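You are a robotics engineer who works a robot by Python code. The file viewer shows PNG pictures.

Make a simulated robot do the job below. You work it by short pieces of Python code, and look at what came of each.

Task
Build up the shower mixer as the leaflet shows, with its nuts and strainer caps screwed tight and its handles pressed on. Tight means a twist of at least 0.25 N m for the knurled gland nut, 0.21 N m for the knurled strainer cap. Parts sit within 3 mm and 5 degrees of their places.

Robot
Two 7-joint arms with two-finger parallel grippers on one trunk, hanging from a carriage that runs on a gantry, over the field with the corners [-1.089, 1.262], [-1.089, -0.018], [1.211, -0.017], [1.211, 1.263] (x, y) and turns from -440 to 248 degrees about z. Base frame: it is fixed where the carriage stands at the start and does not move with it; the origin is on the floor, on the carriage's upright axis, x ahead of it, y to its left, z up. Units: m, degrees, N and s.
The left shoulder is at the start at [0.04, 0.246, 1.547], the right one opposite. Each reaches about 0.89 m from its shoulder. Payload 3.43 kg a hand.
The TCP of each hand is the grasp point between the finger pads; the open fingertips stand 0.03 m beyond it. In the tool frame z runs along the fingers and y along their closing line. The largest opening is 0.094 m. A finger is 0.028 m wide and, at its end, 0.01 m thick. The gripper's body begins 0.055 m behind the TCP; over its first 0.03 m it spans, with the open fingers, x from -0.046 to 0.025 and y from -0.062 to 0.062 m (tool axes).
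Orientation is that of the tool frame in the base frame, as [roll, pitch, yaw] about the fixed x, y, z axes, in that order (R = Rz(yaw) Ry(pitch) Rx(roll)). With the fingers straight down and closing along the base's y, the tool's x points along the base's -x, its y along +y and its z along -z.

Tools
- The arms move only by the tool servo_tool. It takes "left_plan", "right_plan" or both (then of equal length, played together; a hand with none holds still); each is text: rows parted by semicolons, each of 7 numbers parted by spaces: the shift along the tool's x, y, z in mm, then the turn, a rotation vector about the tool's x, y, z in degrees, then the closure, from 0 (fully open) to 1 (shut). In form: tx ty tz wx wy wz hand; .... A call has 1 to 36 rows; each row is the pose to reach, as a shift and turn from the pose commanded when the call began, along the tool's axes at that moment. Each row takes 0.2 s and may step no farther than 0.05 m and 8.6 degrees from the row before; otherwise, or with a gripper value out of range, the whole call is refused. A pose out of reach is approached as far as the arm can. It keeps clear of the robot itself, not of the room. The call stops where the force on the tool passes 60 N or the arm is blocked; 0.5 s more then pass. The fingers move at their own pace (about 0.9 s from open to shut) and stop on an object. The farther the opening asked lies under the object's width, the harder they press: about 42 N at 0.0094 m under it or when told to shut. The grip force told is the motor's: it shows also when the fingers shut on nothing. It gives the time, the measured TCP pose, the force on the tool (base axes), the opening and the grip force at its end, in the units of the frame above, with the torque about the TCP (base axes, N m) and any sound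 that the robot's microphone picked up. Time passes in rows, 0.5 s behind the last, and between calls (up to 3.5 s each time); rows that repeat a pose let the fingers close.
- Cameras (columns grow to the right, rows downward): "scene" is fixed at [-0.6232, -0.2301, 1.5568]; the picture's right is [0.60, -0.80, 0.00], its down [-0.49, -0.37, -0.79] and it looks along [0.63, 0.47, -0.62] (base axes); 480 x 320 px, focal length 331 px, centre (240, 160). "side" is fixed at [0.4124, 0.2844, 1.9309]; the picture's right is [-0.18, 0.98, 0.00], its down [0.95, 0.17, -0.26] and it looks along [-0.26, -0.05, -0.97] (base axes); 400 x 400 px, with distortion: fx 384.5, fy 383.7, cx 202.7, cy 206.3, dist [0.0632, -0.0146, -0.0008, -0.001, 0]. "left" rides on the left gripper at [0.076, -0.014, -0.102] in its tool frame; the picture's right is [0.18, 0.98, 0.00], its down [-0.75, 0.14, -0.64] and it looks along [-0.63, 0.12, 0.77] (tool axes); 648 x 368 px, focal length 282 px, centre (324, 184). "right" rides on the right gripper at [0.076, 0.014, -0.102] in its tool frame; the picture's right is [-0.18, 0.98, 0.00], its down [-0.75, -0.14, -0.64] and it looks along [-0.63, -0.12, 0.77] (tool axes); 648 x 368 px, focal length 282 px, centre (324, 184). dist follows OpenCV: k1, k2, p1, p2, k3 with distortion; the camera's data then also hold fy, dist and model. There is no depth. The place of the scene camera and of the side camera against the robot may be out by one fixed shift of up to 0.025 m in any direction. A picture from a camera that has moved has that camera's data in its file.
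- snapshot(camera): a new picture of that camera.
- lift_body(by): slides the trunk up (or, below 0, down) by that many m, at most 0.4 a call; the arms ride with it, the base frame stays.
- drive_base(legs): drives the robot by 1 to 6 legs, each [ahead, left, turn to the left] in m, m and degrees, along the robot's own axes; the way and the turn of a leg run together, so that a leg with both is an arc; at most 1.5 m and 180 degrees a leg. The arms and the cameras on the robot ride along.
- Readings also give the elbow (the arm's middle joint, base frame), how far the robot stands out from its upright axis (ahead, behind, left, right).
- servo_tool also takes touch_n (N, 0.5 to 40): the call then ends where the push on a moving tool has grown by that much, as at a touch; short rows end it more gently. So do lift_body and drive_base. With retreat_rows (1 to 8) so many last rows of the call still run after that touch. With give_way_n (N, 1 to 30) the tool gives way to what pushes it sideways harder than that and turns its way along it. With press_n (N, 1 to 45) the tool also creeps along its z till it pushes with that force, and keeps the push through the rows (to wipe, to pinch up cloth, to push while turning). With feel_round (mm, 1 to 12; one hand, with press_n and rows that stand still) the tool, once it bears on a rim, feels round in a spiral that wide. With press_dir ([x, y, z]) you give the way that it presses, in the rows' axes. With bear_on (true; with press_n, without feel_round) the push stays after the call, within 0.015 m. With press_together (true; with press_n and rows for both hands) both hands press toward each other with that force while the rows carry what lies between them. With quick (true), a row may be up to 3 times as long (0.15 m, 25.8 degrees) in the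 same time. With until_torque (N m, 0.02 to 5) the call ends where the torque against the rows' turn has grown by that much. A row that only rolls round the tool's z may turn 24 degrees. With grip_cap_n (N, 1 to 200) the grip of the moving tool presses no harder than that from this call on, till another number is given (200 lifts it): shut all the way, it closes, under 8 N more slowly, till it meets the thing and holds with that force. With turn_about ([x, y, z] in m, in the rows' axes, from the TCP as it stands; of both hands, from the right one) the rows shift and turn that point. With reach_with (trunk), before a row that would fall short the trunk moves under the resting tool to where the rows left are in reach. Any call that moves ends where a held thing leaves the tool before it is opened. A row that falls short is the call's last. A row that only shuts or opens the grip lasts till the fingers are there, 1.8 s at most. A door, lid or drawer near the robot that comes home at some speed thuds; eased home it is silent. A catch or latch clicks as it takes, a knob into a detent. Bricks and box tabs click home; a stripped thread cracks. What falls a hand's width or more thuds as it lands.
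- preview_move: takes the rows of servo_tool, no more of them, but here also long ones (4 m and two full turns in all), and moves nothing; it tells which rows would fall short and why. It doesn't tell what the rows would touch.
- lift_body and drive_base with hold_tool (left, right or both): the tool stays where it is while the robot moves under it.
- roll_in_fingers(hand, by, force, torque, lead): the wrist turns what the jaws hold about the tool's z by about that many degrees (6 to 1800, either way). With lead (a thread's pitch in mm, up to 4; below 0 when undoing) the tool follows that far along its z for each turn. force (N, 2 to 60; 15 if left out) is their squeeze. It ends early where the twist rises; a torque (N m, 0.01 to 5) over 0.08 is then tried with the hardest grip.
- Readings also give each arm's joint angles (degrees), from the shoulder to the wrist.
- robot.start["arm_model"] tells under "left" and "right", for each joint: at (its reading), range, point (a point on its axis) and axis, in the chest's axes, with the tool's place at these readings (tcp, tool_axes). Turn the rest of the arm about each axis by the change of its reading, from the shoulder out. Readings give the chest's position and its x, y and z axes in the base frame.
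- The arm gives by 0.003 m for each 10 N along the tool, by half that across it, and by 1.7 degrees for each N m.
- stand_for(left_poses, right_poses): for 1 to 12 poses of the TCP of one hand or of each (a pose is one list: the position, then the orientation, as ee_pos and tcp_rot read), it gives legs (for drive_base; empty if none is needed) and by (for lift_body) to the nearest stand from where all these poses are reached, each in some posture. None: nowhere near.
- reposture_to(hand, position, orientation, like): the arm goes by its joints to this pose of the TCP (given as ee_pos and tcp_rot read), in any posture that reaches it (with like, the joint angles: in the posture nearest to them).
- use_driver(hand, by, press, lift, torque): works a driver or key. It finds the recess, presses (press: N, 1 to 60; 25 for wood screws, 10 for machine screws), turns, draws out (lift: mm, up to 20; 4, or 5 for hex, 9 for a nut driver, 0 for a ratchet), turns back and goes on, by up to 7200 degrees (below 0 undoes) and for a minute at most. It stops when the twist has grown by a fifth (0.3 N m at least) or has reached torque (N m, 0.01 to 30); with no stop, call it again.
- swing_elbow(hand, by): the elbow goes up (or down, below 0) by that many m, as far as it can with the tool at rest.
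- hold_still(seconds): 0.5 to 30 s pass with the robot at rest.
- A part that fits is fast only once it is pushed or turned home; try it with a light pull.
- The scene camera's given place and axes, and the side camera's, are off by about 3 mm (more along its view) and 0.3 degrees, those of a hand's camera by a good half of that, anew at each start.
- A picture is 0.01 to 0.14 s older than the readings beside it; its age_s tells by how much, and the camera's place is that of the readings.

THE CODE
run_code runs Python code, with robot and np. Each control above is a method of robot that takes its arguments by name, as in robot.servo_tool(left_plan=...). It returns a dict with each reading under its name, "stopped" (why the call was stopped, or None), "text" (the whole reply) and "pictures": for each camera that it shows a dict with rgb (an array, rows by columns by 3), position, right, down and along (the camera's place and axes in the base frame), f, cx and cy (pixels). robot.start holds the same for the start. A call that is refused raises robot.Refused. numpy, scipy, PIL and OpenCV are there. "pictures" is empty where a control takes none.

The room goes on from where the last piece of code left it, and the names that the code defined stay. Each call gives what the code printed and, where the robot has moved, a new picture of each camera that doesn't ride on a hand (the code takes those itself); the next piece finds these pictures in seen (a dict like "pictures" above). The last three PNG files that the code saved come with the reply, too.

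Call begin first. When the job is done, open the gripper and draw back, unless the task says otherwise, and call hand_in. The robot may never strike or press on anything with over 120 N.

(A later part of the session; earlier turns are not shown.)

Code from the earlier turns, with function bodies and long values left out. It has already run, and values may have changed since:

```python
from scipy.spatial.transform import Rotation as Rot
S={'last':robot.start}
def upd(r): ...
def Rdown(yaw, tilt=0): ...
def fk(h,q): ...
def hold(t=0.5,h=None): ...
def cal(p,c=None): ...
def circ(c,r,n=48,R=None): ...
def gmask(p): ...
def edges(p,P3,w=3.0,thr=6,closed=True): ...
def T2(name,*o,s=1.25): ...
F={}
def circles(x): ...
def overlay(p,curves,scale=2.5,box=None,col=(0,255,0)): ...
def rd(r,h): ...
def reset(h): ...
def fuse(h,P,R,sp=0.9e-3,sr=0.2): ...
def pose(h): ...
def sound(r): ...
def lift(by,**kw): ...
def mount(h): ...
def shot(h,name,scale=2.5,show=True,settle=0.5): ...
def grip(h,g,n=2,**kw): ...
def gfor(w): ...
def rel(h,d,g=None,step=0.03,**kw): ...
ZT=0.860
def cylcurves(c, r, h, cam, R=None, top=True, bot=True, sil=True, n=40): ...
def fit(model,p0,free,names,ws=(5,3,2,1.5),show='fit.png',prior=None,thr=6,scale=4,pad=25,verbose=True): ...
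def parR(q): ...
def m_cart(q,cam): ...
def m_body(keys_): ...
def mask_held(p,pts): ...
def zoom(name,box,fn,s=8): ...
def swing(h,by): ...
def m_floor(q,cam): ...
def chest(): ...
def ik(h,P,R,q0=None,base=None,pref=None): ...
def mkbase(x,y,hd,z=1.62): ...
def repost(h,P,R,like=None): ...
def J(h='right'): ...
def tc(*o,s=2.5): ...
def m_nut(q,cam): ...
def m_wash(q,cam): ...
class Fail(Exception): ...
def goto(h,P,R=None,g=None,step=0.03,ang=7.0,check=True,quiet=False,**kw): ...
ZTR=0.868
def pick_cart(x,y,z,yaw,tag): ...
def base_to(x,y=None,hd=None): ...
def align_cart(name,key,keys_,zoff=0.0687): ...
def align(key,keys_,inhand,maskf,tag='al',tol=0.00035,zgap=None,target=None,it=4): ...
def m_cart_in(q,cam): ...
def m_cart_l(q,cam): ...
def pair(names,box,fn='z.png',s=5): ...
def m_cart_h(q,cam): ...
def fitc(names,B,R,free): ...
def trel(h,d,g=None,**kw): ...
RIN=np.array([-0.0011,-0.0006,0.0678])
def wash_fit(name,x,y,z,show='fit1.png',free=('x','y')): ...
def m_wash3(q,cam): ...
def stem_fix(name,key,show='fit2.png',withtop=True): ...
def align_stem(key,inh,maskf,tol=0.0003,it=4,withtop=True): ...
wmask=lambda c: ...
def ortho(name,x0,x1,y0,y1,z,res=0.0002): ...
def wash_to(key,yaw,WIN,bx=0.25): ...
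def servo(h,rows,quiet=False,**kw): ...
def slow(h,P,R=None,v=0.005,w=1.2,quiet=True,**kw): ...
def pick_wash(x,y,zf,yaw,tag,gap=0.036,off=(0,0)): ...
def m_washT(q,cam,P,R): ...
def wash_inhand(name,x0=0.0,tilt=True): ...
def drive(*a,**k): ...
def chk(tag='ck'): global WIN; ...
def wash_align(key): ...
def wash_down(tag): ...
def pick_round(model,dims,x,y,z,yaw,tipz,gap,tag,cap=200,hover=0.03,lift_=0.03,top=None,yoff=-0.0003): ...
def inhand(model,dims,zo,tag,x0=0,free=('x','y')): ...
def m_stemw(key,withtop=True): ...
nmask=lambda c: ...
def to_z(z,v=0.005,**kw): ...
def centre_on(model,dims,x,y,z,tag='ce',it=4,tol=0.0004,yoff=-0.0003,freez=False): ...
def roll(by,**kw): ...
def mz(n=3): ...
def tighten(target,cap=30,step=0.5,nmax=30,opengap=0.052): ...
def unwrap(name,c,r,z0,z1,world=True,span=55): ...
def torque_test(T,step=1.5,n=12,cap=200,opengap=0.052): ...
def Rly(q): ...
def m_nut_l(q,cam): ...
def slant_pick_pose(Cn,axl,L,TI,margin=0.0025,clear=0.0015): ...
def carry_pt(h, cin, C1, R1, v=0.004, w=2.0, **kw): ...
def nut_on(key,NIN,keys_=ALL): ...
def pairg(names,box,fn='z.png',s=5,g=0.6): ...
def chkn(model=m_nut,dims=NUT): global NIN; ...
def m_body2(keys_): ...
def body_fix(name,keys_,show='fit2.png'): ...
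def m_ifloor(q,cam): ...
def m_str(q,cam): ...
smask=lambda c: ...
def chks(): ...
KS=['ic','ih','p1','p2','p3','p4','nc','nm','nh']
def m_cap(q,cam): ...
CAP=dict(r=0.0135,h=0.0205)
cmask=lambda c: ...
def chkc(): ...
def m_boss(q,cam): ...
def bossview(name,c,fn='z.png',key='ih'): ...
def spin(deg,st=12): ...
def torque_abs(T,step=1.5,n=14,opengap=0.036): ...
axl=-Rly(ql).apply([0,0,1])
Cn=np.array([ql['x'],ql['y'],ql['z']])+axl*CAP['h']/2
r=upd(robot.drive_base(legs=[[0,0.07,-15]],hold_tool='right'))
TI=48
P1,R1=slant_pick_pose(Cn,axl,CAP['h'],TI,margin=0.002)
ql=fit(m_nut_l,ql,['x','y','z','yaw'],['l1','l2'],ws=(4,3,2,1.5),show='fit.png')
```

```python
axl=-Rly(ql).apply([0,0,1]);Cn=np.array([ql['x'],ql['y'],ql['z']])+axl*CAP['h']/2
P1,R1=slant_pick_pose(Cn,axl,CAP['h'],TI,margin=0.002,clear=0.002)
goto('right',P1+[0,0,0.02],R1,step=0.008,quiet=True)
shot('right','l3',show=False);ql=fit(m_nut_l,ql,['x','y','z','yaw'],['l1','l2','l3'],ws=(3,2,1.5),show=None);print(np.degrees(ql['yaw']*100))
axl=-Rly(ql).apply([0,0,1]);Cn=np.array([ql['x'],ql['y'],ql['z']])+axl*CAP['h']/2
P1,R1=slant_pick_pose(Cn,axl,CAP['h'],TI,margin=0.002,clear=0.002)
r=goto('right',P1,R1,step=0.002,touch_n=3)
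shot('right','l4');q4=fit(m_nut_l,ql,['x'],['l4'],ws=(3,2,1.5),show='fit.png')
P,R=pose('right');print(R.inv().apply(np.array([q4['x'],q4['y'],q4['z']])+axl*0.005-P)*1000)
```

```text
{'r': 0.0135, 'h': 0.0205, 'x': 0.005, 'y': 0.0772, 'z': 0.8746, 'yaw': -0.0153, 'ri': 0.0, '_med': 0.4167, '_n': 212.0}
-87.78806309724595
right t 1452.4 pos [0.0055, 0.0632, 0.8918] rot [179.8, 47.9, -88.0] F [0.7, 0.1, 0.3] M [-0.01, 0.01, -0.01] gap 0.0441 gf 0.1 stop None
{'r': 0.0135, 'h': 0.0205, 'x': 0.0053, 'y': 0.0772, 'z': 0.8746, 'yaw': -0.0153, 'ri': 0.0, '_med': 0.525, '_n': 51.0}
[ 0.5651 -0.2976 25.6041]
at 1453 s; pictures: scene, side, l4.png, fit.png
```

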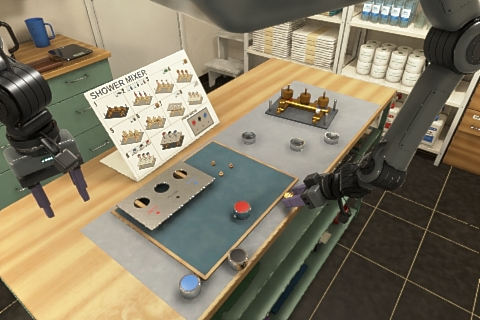

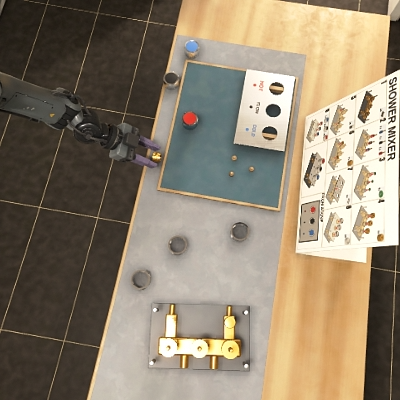

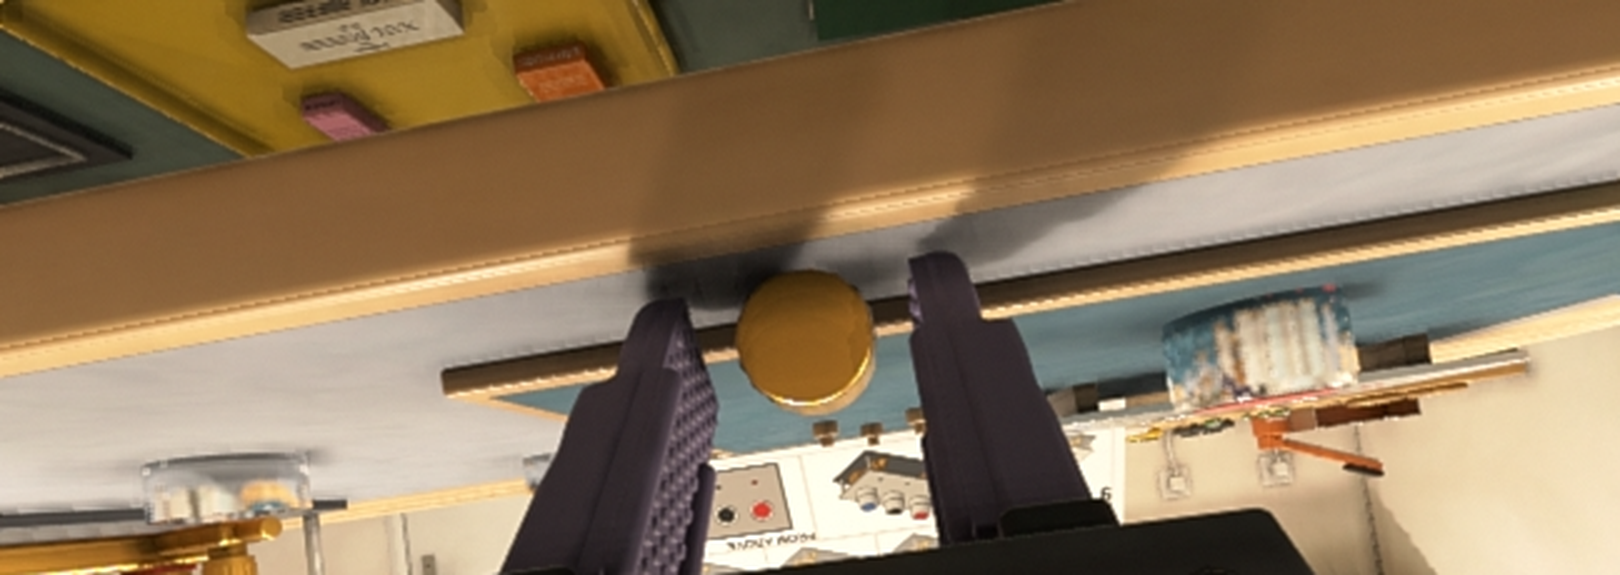

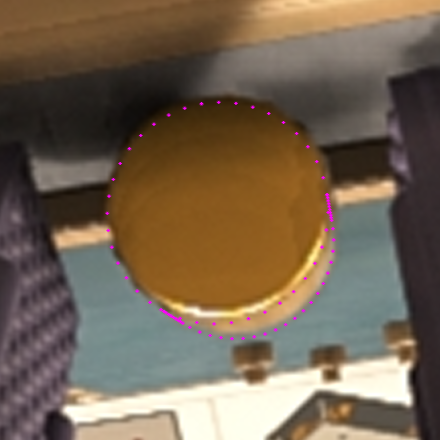

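```python
grip('right',1.0,grip_cap_n=200)
P,R=pose('right');Cf=np.array([q4['x'],ql['y'],ql['z']])
CIN=R.inv().apply(Cf+axl*CAP['h']-P);AIN=R.inv().apply(-axl)   # bottom centre and up-axis in the tool
slow('right',P+[0,0.003,0.022],v=0.004)
slow('right',P+[0,0.06,0.024],v=0.005)
def m_held(q,cam):
    P,R=HP;Rc=R*Rot.from_rotvec([q['a']*100,q['b']*100,q['c']*100])*RIN
    return cylcurves(P+R.apply([q['x'],q['y'],q['z']]),CAP['r'],CAP['h'],cam,Rc)
RIN=Rot.align_vectors([AIN],[[0,0,1]])[0]
def chkh(free=('x','y','z','b')):
    global HP
    p=shot('right','hh',show=False);HP=p['tcp']
    q=fit(m_held,dict(x=CIN[0],y=CIN[1],z=CIN[2],a=0,b=0,c=0),list(free),['hh'],ws=(4,3,2,1.5),show='fit.png',verbose=False,prior=dict(x=0.003,y=0.003,z=0.003,b=0.002))
    print('in hand',np.array([q['x'],q['y'],q['z']])*1000,'vs',CIN*1000,'tilt',np.degrees(q['b']*100).round(1),round(q['_med'],2),q['_n'],S['last']['right_finger_gap']);return q
chkh();print(AIN);J()
```

```text
right t 1454.1 pos [0.0053, 0.0633, 0.892] rot [179.8, 47.9, -88.0] F [0.8, -0.7, -0.1] M [-0.04, -0.01, 0.04] gap 0.026 gf 42.0 stop None
in hand [-9.7697 -0.595  38.6079] vs [-9.8136 -0.2917 37.1164] tilt -1.5 0.34 57 0.026
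[ 0.6696 -0.0004 -0.7427]
[-23.9, 35.9, -57.5, 78.3, 35.5, 1.5, 35.1]
at 1459 s; pictures: scene, side, fit.png
```

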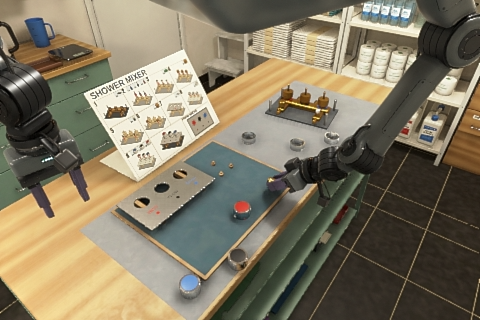

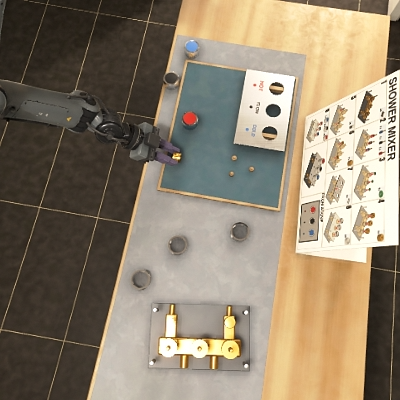

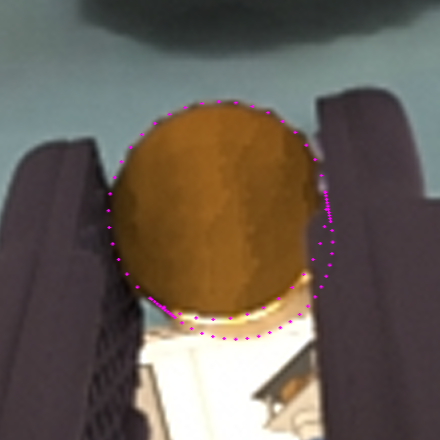

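```python
carry_pt('right',CIN,[0.0,0.215,0.897],Rdown(90,0),v=0.004,w=1.6);chkh()
r=upd(robot.drive_base(legs=[[0.0,-0.03,14.5]],hold_tool='right'));reset('left');reset('right');print(r['stopped'],r['robot x, y, heading'],r['left_ee_pos'],r['right_ee_pos'],r['chest position']);J();chkh()
Rs=Rdown(90,-(90-TI));print(Rs.apply(AIN))
Ps=np.array([0,0.215,ZTR+0.004])-Rs.apply(CIN);b=r['robot x, y, heading']
for z in (1.615,1.575,1.54): print(z,ik('right',Ps,Rs,base=mkbase(b[0],b[1],b[2],z)))
```

```text
[-8.5, 28.9, -34.7, 88.6, -36.4, -59.0, 58.2]
in hand [-8.5243 -0.2085 37.0091] vs [-9.8136 -0.2917 37.1164] tilt 0.9 0.21 49 0.026
None [-0.2331, 0.0092, 89.8] [-0.5143, 0.2172, 1.154] [-0.0003, 0.2029, 0.935] [-0.2357, 0.007, 1.615]
[-18.6, 33.0, -32.0, 94.6, -29.0, -56.8, 67.0]
in hand [-8.1533 -0.0426 36.502 ] vs [-9.8136 -0.2917 37.1164] tilt 1.3 0.24 48 0.026
[ 0.0004 -0.0006  1.    ]
1.615 (array([ -0.2,  -0.8,  -1. ,  56. ,  -0.9, -97.8,   2. ]), 0.0002)
1.575 (array([  -5. ,   -0.5,   -2.5,   68.8,    3.8, -105.8,   -1.5]), 0.0002)
1.54 (array([  -8.1,    0.1,   -3.3,   78.1,    4.6, -112. ,   -1.8]), 0.0005)
at 1469 s; pictures: scene, side, fit.png
```

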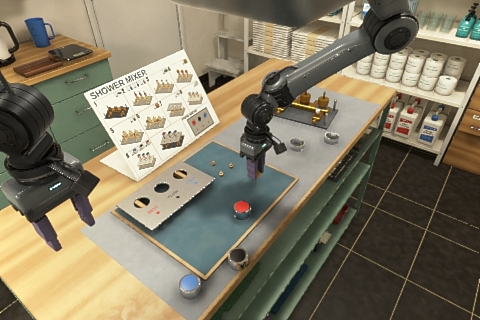

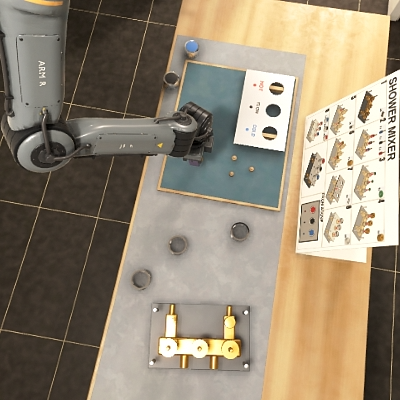

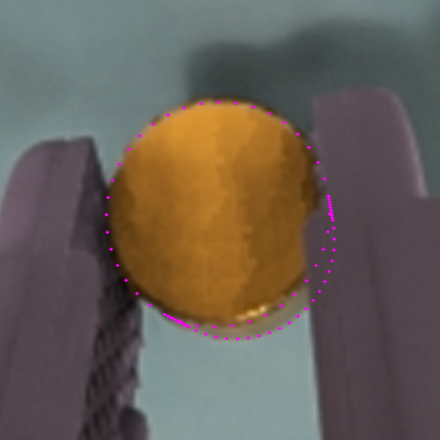

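```python
lift(-0.03,hold_tool='right')
swing('right',-0.05);J()
carry_pt('right',CIN,[0.0,0.215,0.888],Rdown(90,-20),v=0.004,w=1.5)
carry_pt('right',CIN,[0.0,0.215,0.880],Rs,v=0.004,w=1.2);q=chkh(('x','y','b'));hold(0.5,'right')
```

```text
chest [-0.2359, 0.0069, 1.5869] None [-0.514, 0.2187, 1.1237] [0.0, 0.2031, 0.9352]
   >> right hand out of reach, approached as far as the arm can: row 1
right t 1471.8 pos [0.0, 0.2031, 0.935] rot [-179.8, 0.1, -89.7] F [0.4, -0.5, -0.5] M [-0.01, 0.01, -0.01] gap 0.026 gf 42.3 stop None
[-32.5, 13.4, -9.1, 102.2, -15.5, -67.0, 29.0] [0.0845, -0.1049, 1.292]
[-32.5, 13.4, -9.1, 102.2, -15.5, -67.0, 29.0]
[-19.7, 0.0, 3.6, 89.4, -26.5, -89.6, 22.9]
[-3.4, -2.4, 6.9, 66.1, -23.7, -105.5, 18.9]
in hand [-8.7577 -0.5684 37.1164] vs [-9.8136 -0.2917 37.1164] tilt 2.2 0.27 38 0.026
right t 1480.1 pos [-0.001, 0.2328, 0.9128] rot [179.8, -41.9, -89.9] F [0.3, 0.5, -0.9] M [0.02, -0.01, -0.02] gap 0.026 gf 42.0 stop None
at 1480 s; pictures: scene, side, fit.png
```

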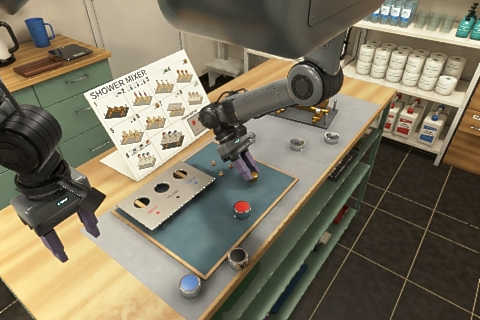

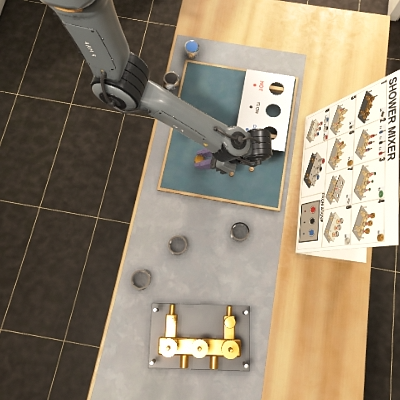

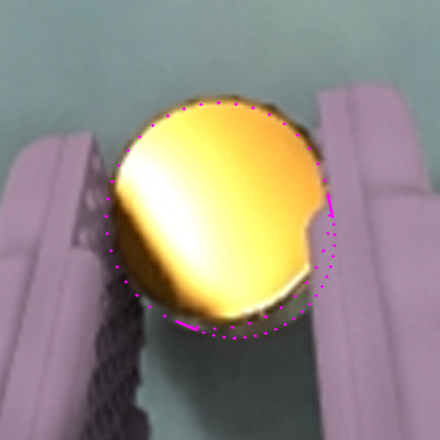

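```python
r=rel('right',[0,0,-0.016],step=0.001,touch_n=2.5)
P,R=pose('right');print(P+R.apply(CIN))
if r['stopped']:
    grip('right',gfor(0.032),quiet=True);grip('right',gfor(0.046),quiet=True)
    slow('right',P+[0,0.008,0.04],v=0.004)
    shot('right','l5')
```

```text
right t 1483.4 pos [0.0005, 0.2319, 0.9026] rot [179.8, -41.9, -89.9] F [-0.2, 0.1, 0.4] M [0.01, 0.02, 0.03] gap 0.026 gf 42.0 stop stopped in row 14 (right hand): the force on the tool changed by as much as was asked; the commanded pose now lies on the row's line, as far along as the tool got
   >> stopped in row 14 (right hand): the force on the tool changed by as much as was asked; the commanded pose now lies on the row's line, as far along as the tool got
[0.0007 0.2144 0.8684]
Traceback (most recent call last):
  File "code155", line 5, in <module>
    slow('right',P+[0,0.008,0.04],v=0.004)
    ~~~~^^^^^^^^^^^^^^^^^^^^^^^^^^^^^^^^^^
  File "code73", line 8, in slow
    if n<=35: return goto(h,P,R,step=v,ang=w,quiet=quiet,**kw)
                     ~~~~^^^^^^^^^^^^^^^^^^^^^^^^^^^^^^^^^^^^^
  File "code37", line 19, in goto
    if 'would fall short' in t: raise Fail(t)
                                ^^^^^^^^^^^^^
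Fail: right hand would fall short: row 11 (row 11: the arm would meet the robot's body; short by 0.004 m and 0.0 degrees; another posture of the arm reaches the last pose; with reach_with the robot looks for a place from which the rows are in reach)
at 1486 s; pictures: scene, side
```

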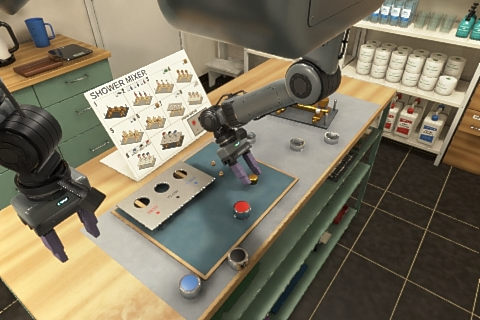

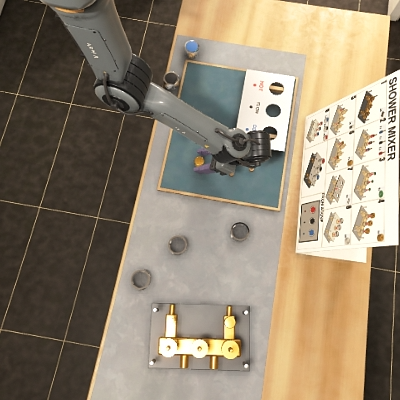

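```python
lift(0.03)
tip=np.array([0,0,0.03])
carry_pt('right',tip,[0.0,0.215,0.915],Rdown(90,-20),v=0.004,w=2)
carry_pt('right',tip,[0.0,0.215,0.925],Rdown(90,0),v=0.004,w=2)
swing('right',0.05)
shot('right','l5')
q=fit(m_cap,dict(CAP,x=0.0005,y=0.2144,z=ZTR),['x','y'],['l5'],ws=(6,4,3,2,1.5),show='fit.png')
```

```text
chest [-0.2356, 0.0069, 1.6157] None [-0.5134, 0.2164, 1.1546] [0.0007, 0.2325, 0.9344]
[-17.6, 1.2, 2.0, 85.7, -25.5, -88.3, 23.4]
[-30.4, 12.7, -9.0, 99.3, -15.3, -66.2, 28.2]
right t 1493.7 pos [-0.0004, 0.2133, 0.9533] rot [-179.9, 0.2, -90.0] F [0.1, -0.3, -0.2] M [0.02, -0.01, -0.03] gap 0.046 gf 0.0 stop None
[2.8, 46.0, -60.7, 97.4, -37.5, -50.0, 98.7] [0.2359, 0.0745, 1.3601]
{'r': 0.0135, 'h': 0.0205, 'x': 0.0001, 'y': 0.2135, 'z': 0.868, '_med': 0.1921, '_n': 71.0}
at 1494 s; pictures: scene, side, l5.png, fit.png
```

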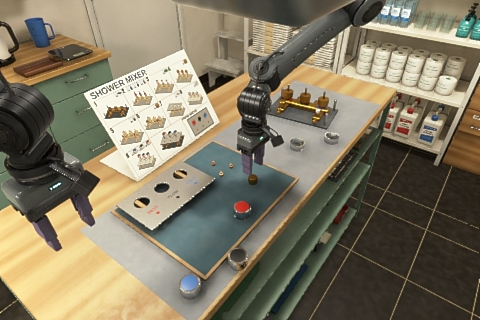

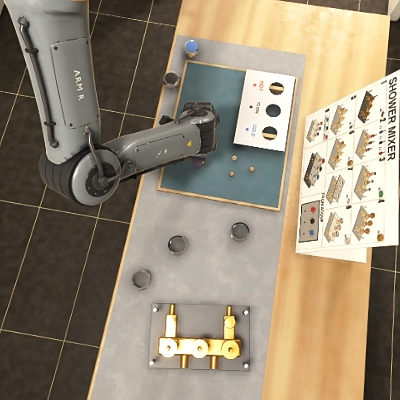

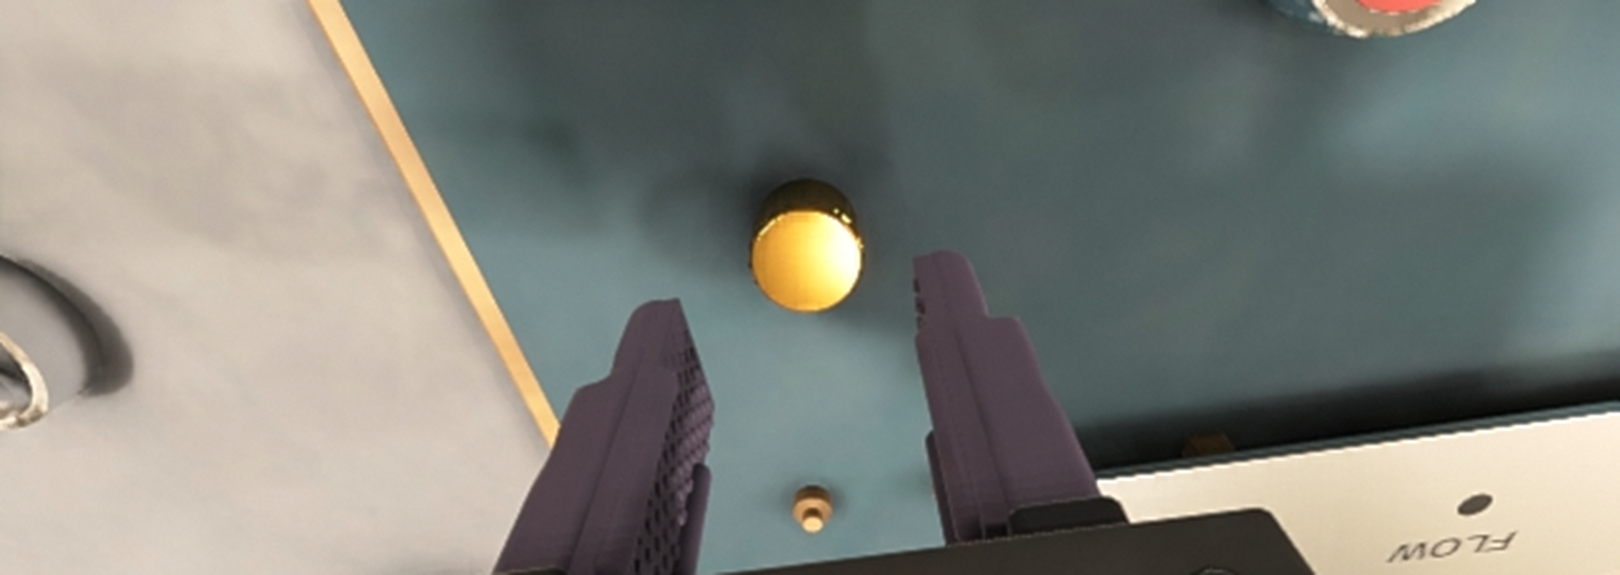

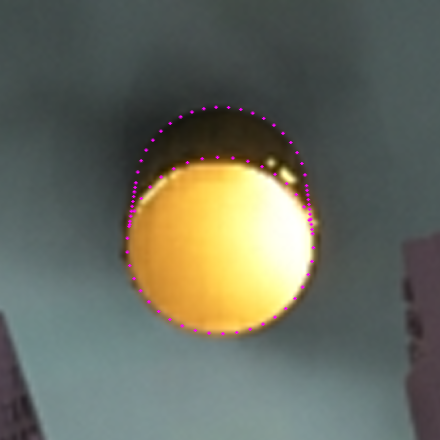

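```python
NIN=pick_round(m_cap,CAP,q['x'],q['y'],ZTR,90,0.006,0.042,'c2',cap=200,hover=0.02,lift_=0.015)
slow('right',[0.0,0.262,0.932],Rdown(90),v=0.005);chkc()
drive(dx=0.12);chkc()
drive(dx=0.12);chkc()
drive(dx=0.11);chkc()
print(pose('right')[0],S['last']['robot x, y, heading']);J()
```

```text
off [ 0.3396 -0.5869] 0.26 75
off [-0.0518 -0.5057] 0.3 67
off [-0.0926 -0.4199] 0.32 67
off [-0.1048 -0.4625] 0.32 67
off [-0.4157  0.9609] 0.33 69
right t 1503.8 pos [0.0001, 0.2126, 0.9033] rot [179.5, -0.1, -90.0] F [1.6, 0.6, 0.1] M [0.02, -0.02, 0.03] gap 0.026 gf 41.9 stop None
in hand [-0.9809 -0.2502 35.8464] 0.18 48 gap 0.026 F [0.03, 0.24, -0.52]
in hand [-1.0557 -0.3117 35.8465] 0.19 43 gap 0.026 F [0.21, 0.33, -0.41]
base [-0.1187, 0.0069, 90.0] None [-0.3947, 0.2178, 1.154] [0.1212, 0.2606, 0.9327]
in hand [-1.1446 -0.2098 35.8467] 0.18 49 gap 0.026 F [-0.29, 0.1, -0.75]
base [0.0013, 0.007, 89.9] None [-0.2746, 0.218, 1.1554] [0.2408, 0.2611, 0.9311]
in hand [-1.1559 -0.1236 35.8468] 0.25 48 gap 0.026 F [-0.12, -0.49, -0.72]
base [0.1114, 0.0052, 89.7] None [-0.164, 0.2168, 1.156] [0.351, 0.2606, 0.9321]
in hand [-1.1228 -0.2309 35.8466] 0.13 45 gap 0.026 F [0.28, -0.1, -0.42]
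[0.3507 0.2603 0.9322] [0.1119, 0.0052, 89.7]
[7.5, 40.6, -59.0, 87.3, -40.3, -46.8, 95.7]
at 1514 s; pictures: scene, side, fit1.png, fit2.png
```

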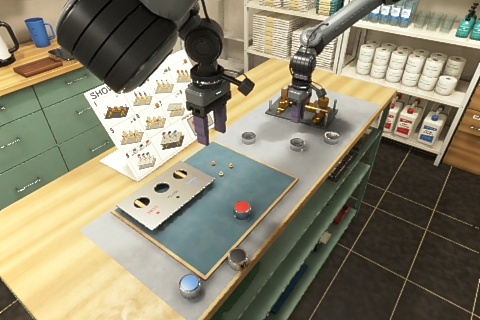

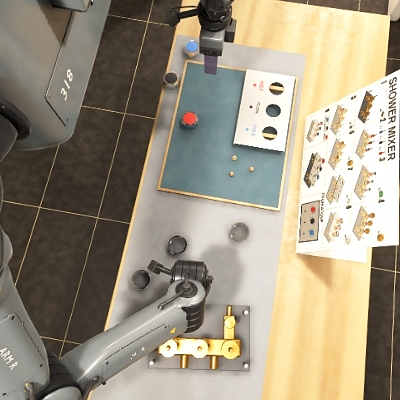

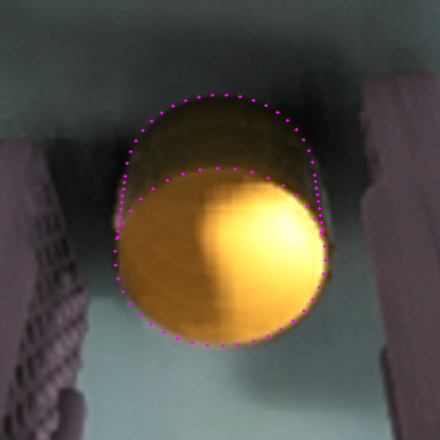

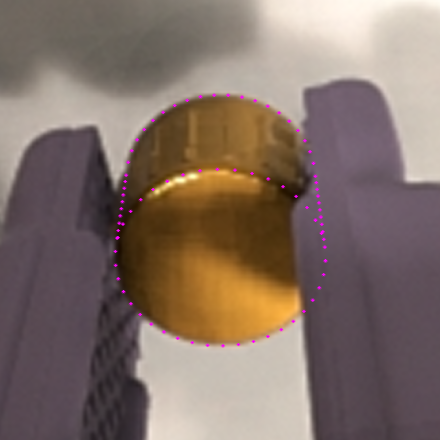

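```python
NIN=np.array([-0.00112,-0.00022,0.03585])
to_z(0.958);drive(dx=0.06);chkc()
R=Rdown(90);tgt=F['ic']-R.apply(NIN)
slow('right',[tgt[0],tgt[1],0.958],R,v=0.005)
to_z(0.914+NIN[2],v=0.002)
for i in range(2):
    p=shot('right','s1',show=False);P,R=p['tcp'];c=P+R.apply(NIN);mask_held(p,cmask(c));D=body_fix('s1',KS);print(c,(F['ic']+D-c)*1000)
    d=(F['ic']+D*0.5-c)[:2]
    if np.linalg.norm(d)<0.0006: break
    rel('right',[*(d*0.8),0],quiet=True)
r=rel('right',[0,0,-0.022],step=0.001,touch_n=3)
p=shot('right','s1',show=False);P,R=p['tcp'];c=P+R.apply(NIN);print(c,S['last'].get('right_mean force'));bossview('s1',c)
```

```text
base [0.1749, 0.0051, 90.0] None [-0.106, 0.2169, 1.1547] [0.4098, 0.259, 0.9561]
in hand [-1.0784 -0.2816 35.8499] 0.11 41 gap 0.026 F [-0.24, 0.18, -0.53]
body seen at [-0.3831 -0.2883 -0.7298] med 0.36 70 ['ic', 'p1', 'p2', 'nc', 'nm']
[0.448  0.2247 0.9146] [ -0.4514  -0.8927 -13.7273]
body seen at [-0.848   0.5372 -0.8667] med 0.27 66 ['ic', 'p1', 'p2', 'nc', 'nm']
[0.4474 0.2241 0.9144] [ -0.3342   0.563  -13.6527]
right t 1526.3 pos [0.4471, 0.2227, 0.9374] rot [180.0, 0.1, -90.0] F [0.1, 0.4, -0.4] M [0.0, 0.02, 0.0] gap 0.026 gf 41.7 stop stopped in row 15 (right hand): the force on the tool changed by as much as was asked; the commanded pose now lies on the row's line, as far along as the tool got
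   >> stopped in row 15 (right hand): the force on the tool changed by as much as was asked; the commanded pose now lies on the row's line, as far along as the tool got
[0.447  0.2238 0.9017] [-0.36, -0.14, -0.03]
at 1527 s; pictures: scene, side, fit2.png, z.png
```

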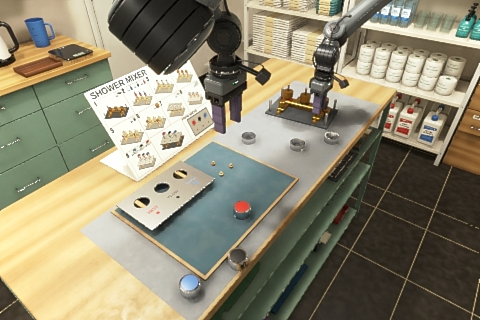

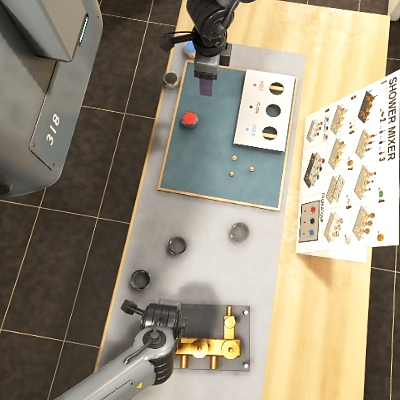

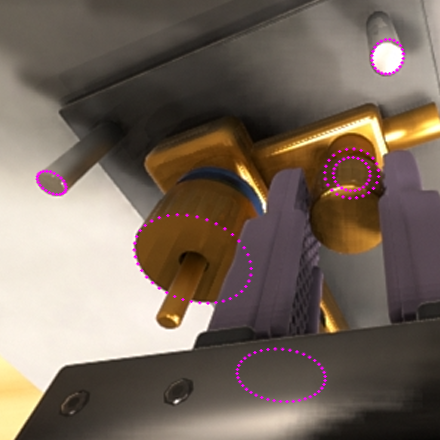

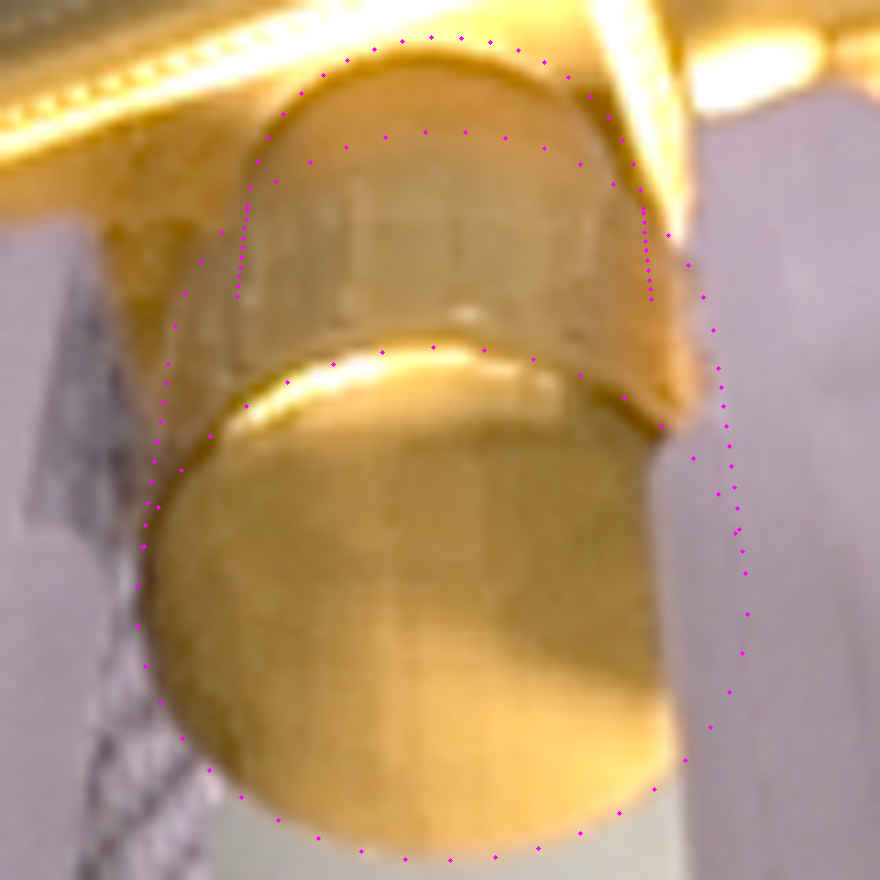

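```python
rel('right',[0.0007,0,0.0003],quiet=True)
r=servo('right',[[0,0,0,0,0,0,1.0]]*10,press_n=8,feel_round=2)
p=shot('right','s1',show=False);P,R=p['tcp'];c=P+R.apply(NIN);print(c,S['last'].get('right_mean force'));bossview('s1',c)
```

```text
right t 1543.9 pos [0.4482, 0.2224, 0.9333] rot [179.8, 0.6, -90.8] F [-1.7, 0.7, 9.5] M [0.14, 0.1, 0.0] gap 0.026 gf 41.2 stop None
   >> the right tool went since the first touch: [0.0007, -0.0012, -0.0047]
[0.4477 0.2233 0.8973] [-2.03, 0.54, 8.64]
at 1544 s; pictures: scene, side, z.png
```

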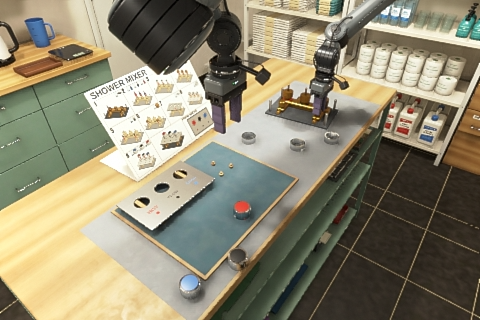

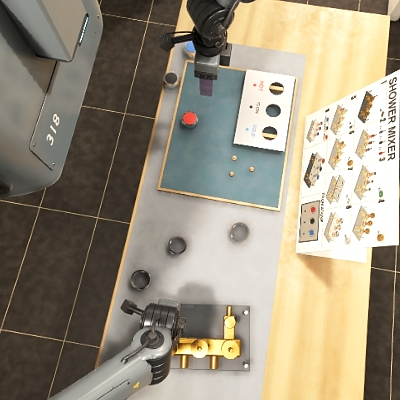

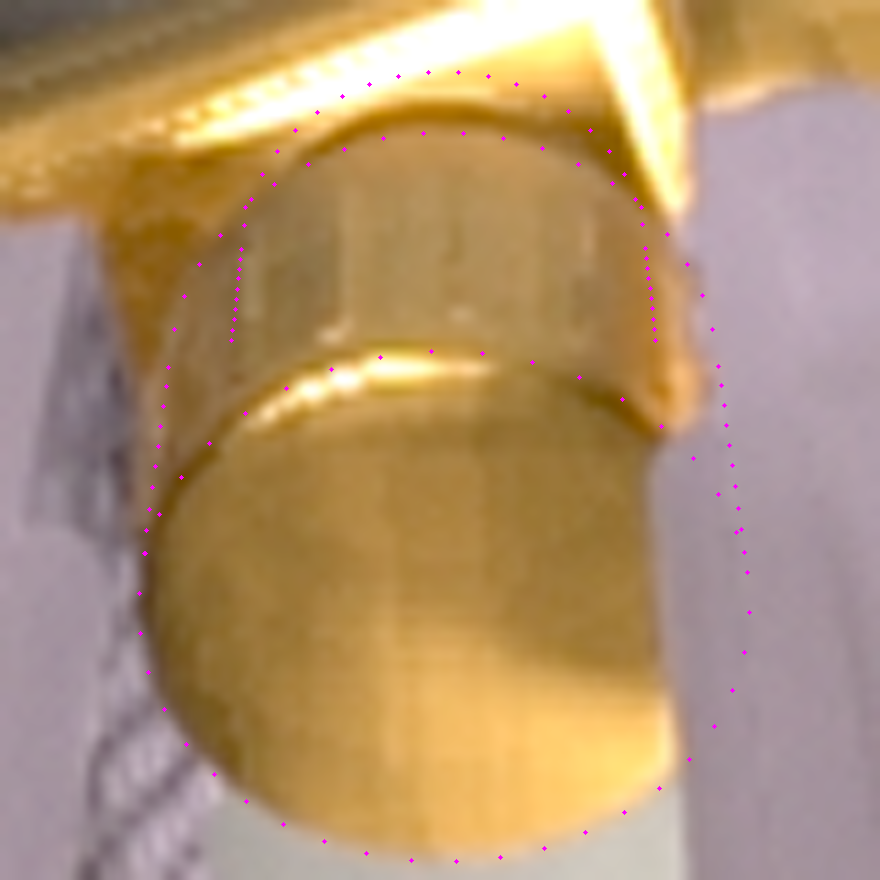

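```python
rel('right',[0,0,0.0015],quiet=True);grip('right',gfor(0.036),quiet=True)
goto('right',[0.4477,0.2238,0.932],Rdown(90),quiet=True)
q=centre_on(m_cap,CAP,0.4477,0.2238,0.8968,it=3,tol=0.0005)
r=roll(720,force=15,lead=1.5,torque=0.28)
shot('right','v0',show=False)
q=fit(m_cap,dict(CAP,x=q['x'],y=q['y'],z=0.895),['x','y'],['v0'],ws=(4,3,2,1.5),show='fit.png')
```

```text
off [-0.5291  1.8498] 0.4 74 z 0.8968
off [-0.5061 -0.3724] 0.28 73 z 0.8968
off [0.3042 0.3795] 0.37 72 z 0.8968
right t 1601.5 pos [0.4473, 0.2241, 0.9283] rot [-179.9, 0.5, -90.7] F [0.7, 0.6, 0.1] M [-0.02, -0.01, 0.0] gap 0.0417 gf 0.1 stop None
   >> fingers rolled: 720.0
   >> strokes: 6
[-15.4, 35.9, -30.8, 90.6, -33.8, -51.8, 70.4]
{'r': 0.0135, 'h': 0.0205, 'x': 0.4477, 'y': 0.2232, 'z': 0.895, '_med': 0.2187, '_n': 66.0}
at 1602 s; pictures: scene, side, fit1.png, fit.png
```

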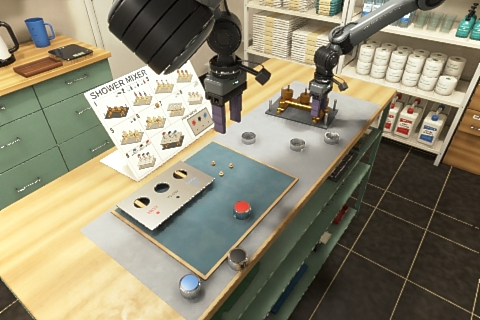

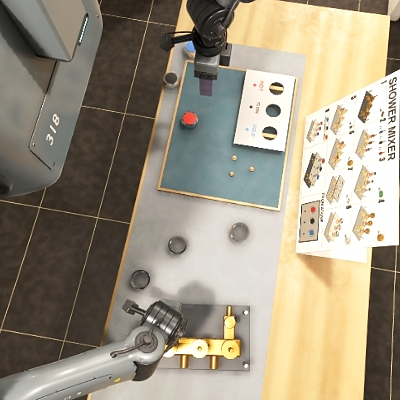

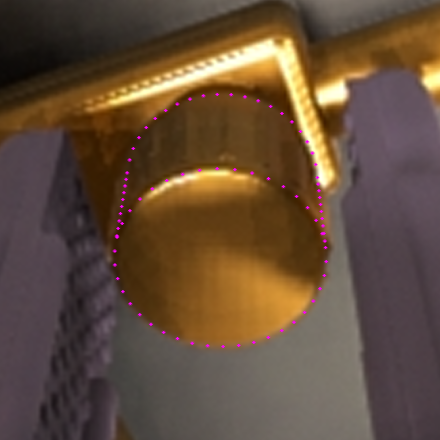

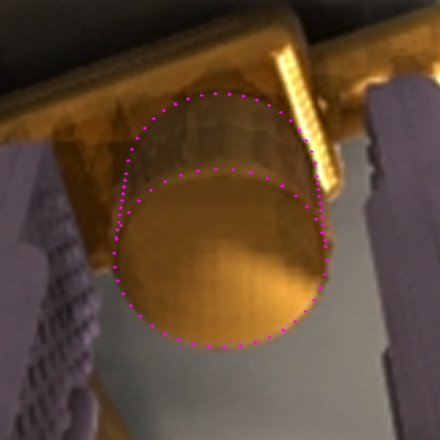

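```python
goto('right',[0.4477,0.2241,0.9295],Rdown(90),g=gfor(0.036),quiet=True)
q=centre_on(m_cap,CAP,0.4477,0.2241,0.8942,it=3,tol=0.0005)
r=roll(720,force=15,lead=1.5,torque=0.30)
shot('right','v0',show=False)
q=fit(m_cap,dict(CAP,x=q['x'],y=q['y'],z=0.893),['x','y'],['v0'],ws=(4,3,2,1.5),show='fit.png')
```

```text
off [ 0.0476 -0.5562] 0.34 69 z 0.8942
off [-0.6948  0.3437] 0.27 66 z 0.8942
off [-0.6486  0.3056] 0.23 63 z 0.8942
right t 1654.5 pos [0.4486, 0.2244, 0.9271] rot [-180.0, 0.0, -117.5] F [-0.4, -0.7, 0.0] M [-0.01, 0.01, 0.0] gap 0.041 gf 0.2 stop the twist at the wrist rose to the torque asked for
   >> fingers rolled: 386.0
   >> strokes: 6
   >> stopped: the twist at the wrist rose to the torque asked for
[-19.5, 30.4, -22.1, 90.4, -33.3, -54.8, 88.1]
{'r': 0.0135, 'h': 0.0205, 'x': 0.4483, 'y': 0.2241, 'z': 0.893, '_med': 0.3754, '_n': 65.0}
at 1655 s; pictures: scene, side, fit1.png, fit.png
```

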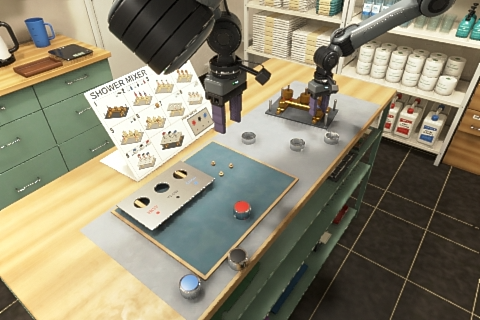

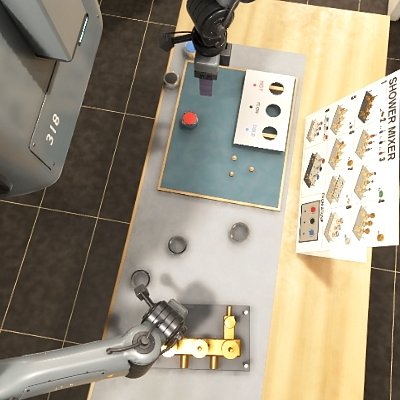

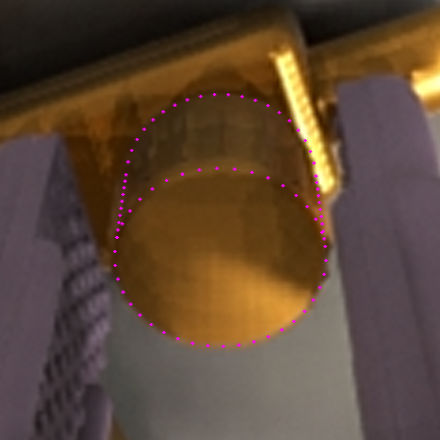

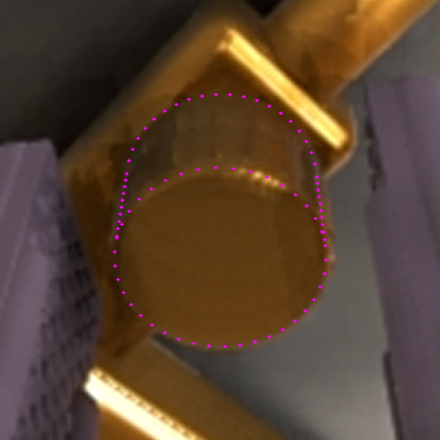

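```python
grip('right',gfor(0.036),quiet=True)
q=centre_on(m_cap,CAP,q['x'],q['y'],0.893,it=2,tol=0.0006)
for i in range(3): torque_abs(0.29,n=10)
```

```text
off [ 0.201  -0.4413] 0.43 63 z 0.893
right t 1659.4 pos [0.4486, 0.2244, 0.9271] rot [-179.9, 0.0, -118.6] F [0.0, 0.5, -0.5] M [-0.01, -0.02, -0.05] gap 0.026 gf 41.9 stop stopped in row 3 (right hand): the torque grew by the amount asked; the commanded pose is now the measured one
   >> stopped in row 3 (right hand): the torque grew by the amount asked; the commanded pose is now the measured one
turned 1.0 m0 [0.0, 0.04] M [-0.01, -0.02, -0.05] gap 0.026 True
right t 1663.6 pos [0.4486, 0.2244, 0.9271] rot [-179.8, -0.1, -119.9] F [1.5, 0.9, 0.6] M [0.01, 0.06, -0.11] gap 0.026 gf 41.9 stop stopped in row 3 (right hand): the torque grew by the amount asked; the commanded pose is now the measured one
   >> stopped in row 3 (right hand): the torque grew by the amount asked; the commanded pose is now the measured one
turned 1.4 m0 [0.0, 0.03] M [0.01, 0.06, -0.11] gap 0.026 True
right t 1667.5 pos [0.4486, 0.2244, 0.9271] rot [-179.8, -0.2, -121.3] F [-0.4, 0.4, 0.1] M [0.03, -0.04, -0.04] gap 0.0261 gf 41.8 stop stopped in row 3 (right hand): the torque grew by the amount asked; the commanded pose is now the measured one
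   >> stopped in row 3 (right hand): the torque grew by the amount asked; the commanded pose is now the measured one
turned 1.5 m0 [0.03, 0.06] M [0.03, -0.04, -0.04] gap 0.0261 True
at 1668 s; pictures: scene, side, fit1.png
```

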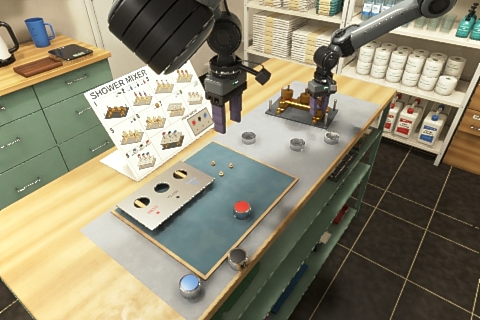

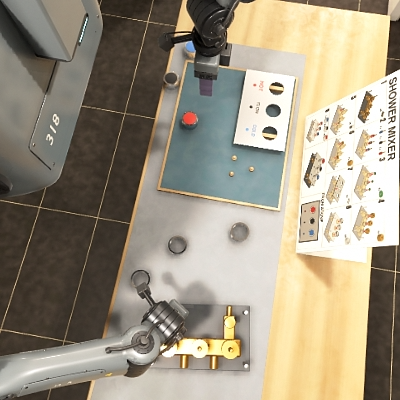

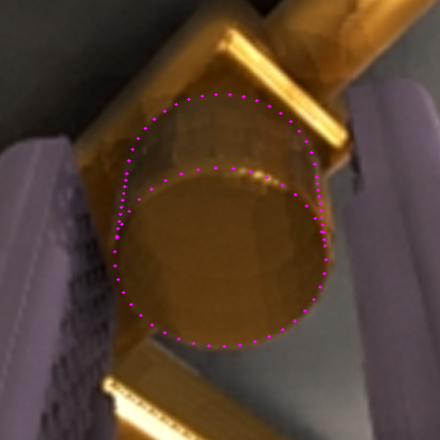

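```python
grip('right',1.0,grip_cap_n=200,quiet=True)
for k in range(3):
    y0=S['last']['right_tcp_rot'][2]
    r=servo('right',[[0,0,0,0,0,1.5*(i+1),1.0] for i in range(4)],until_torque=0.45,quiet=True)
    print(round(y0-r['right_tcp_rot'][2],1),r['right_moment'],r['right_finger_gap'],[hold(0.5)['right_moment'][2] for _ in range(2)])
grip('right',gfor(0.036),quiet=True)
```

```text
5.2 [0.0, 0.01, 0.35] 0.0262 [0.11, 0.07]
5.2 [-0.03, -0.01, 0.37] 0.0262 [0.09, 0.07]
5.5 [0.0, -0.01, 0.43] 0.0262 [0.13, 0.09]
at 1678 s; pictures: scene, side
```

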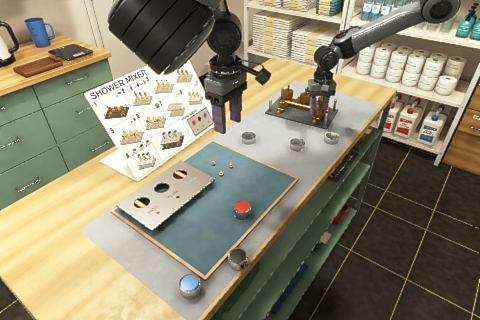

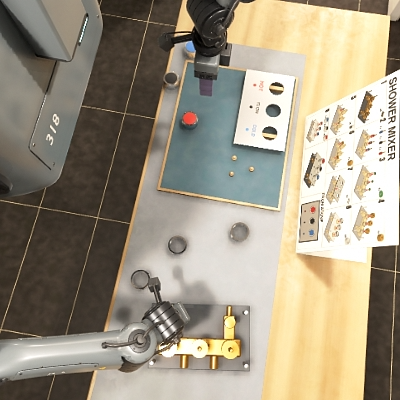

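```python
rel('right',[0,0,0.03],step=0.008,quiet=True)
goto('right',[0.43,0.30,0.96],Rdown(90),step=0.015,quiet=True)
goto('right',[0.4249,0.3716,0.958],Rdown(90),step=0.015,quiet=True)
q=centre_on(m_cap,CAP,0.4249,0.3716,0.893,it=2,tol=0.0007)
r=rel('right',[0,0,-0.03],step=0.004,touch_n=4)
q=centre_on(m_cap,CAP,q['x'],q['y'],0.893,it=3,tol=0.0005)
grip('right',1.0,grip_cap_n=200,quiet=True)
for k in range(2):
    y0=S['last']['right_tcp_rot'][2]
    r=servo('right',[[0,0,0,0,0,1.5*(i+1),1.0] for i in range(4)],until_torque=0.45,quiet=True)
    print(round(y0-r['right_tcp_rot'][2],1),r['right_moment'],r['right_finger_gap'],[hold(0.5)['right_moment'][2] for _ in range(2)])
grip('right',gfor(0.036),quiet=True)
```

```text
off [-0.0562  0.3155] 0.28 70 z 0.893
right t 1684.4 pos [0.4245, 0.3708, 0.9288] rot [179.9, -0.2, -90.4] F [-0.4, 1.0, 0.5] M [-0.01, 0.0, -0.01] gap 0.0361 gf 0.1 stop None
off [-0.1241  0.1511] 0.26 68 z 0.893
5.8 [0.11, 0.0, 0.09] 0.0262 [0.1, 0.12]
5.4 [0.02, -0.1, 0.28] 0.0262 [0.12, 0.13]
at 1692 s; pictures: scene, side, fit1.png
```

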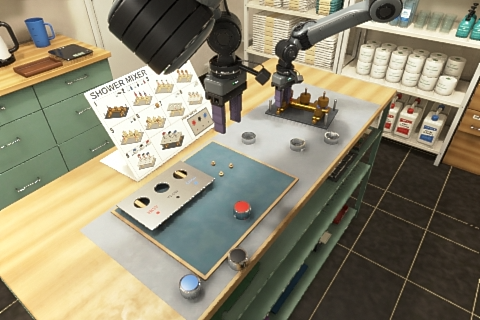

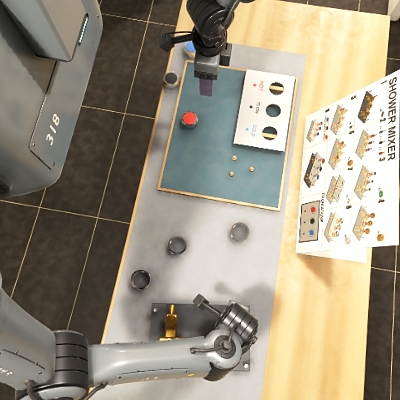

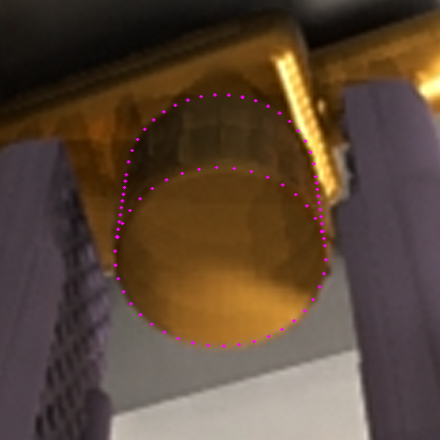

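```python
q=centre_on(m_cap,CAP,q['x'],q['y'],0.893,it=2,tol=0.0005)
r=roll(240,force=25,lead=1.5,torque=0.35)
print(r['text'][:300])
```

```text
off [0.2978 0.2727] 0.3 67 z 0.893
right t 1706.4 pos [0.4234, 0.3701, 0.9301] rot [-179.9, 0.4, -106.5] F [0.4, 0.0, 0.0] M [0.0, 0.02, 0.0] gap 0.0415 gf 0.0 stop the twist at the wrist rose to the torque asked for
   >> fingers rolled: 60.0
   >> strokes: 2
   >> stopped: the twist at the wrist rose to the torque asked for
[1.9, 19.4, -19.8, 71.0, -39.5, -59.8, 72.2]
time: 1706.4
left_ee_pos: [-0.1058, 0.2168, 1.1547]
left_tcp_rot: [180.0, -0.1, -88.1]
left_wrist_force: [-0.7, -0.6, 0.3]
left_mean force: [0.32, 0.0, -0.06]
left_moment: [0.02, -0.03, -0.03]
left_finger_gap: 0.0502
left_gripper_force: 0.0
left_joint angles: [7.7, 62.5, -45.2, 132.8, -83.8, -44.0,
at 1706 s; pictures: scene, side, fit1.png
```

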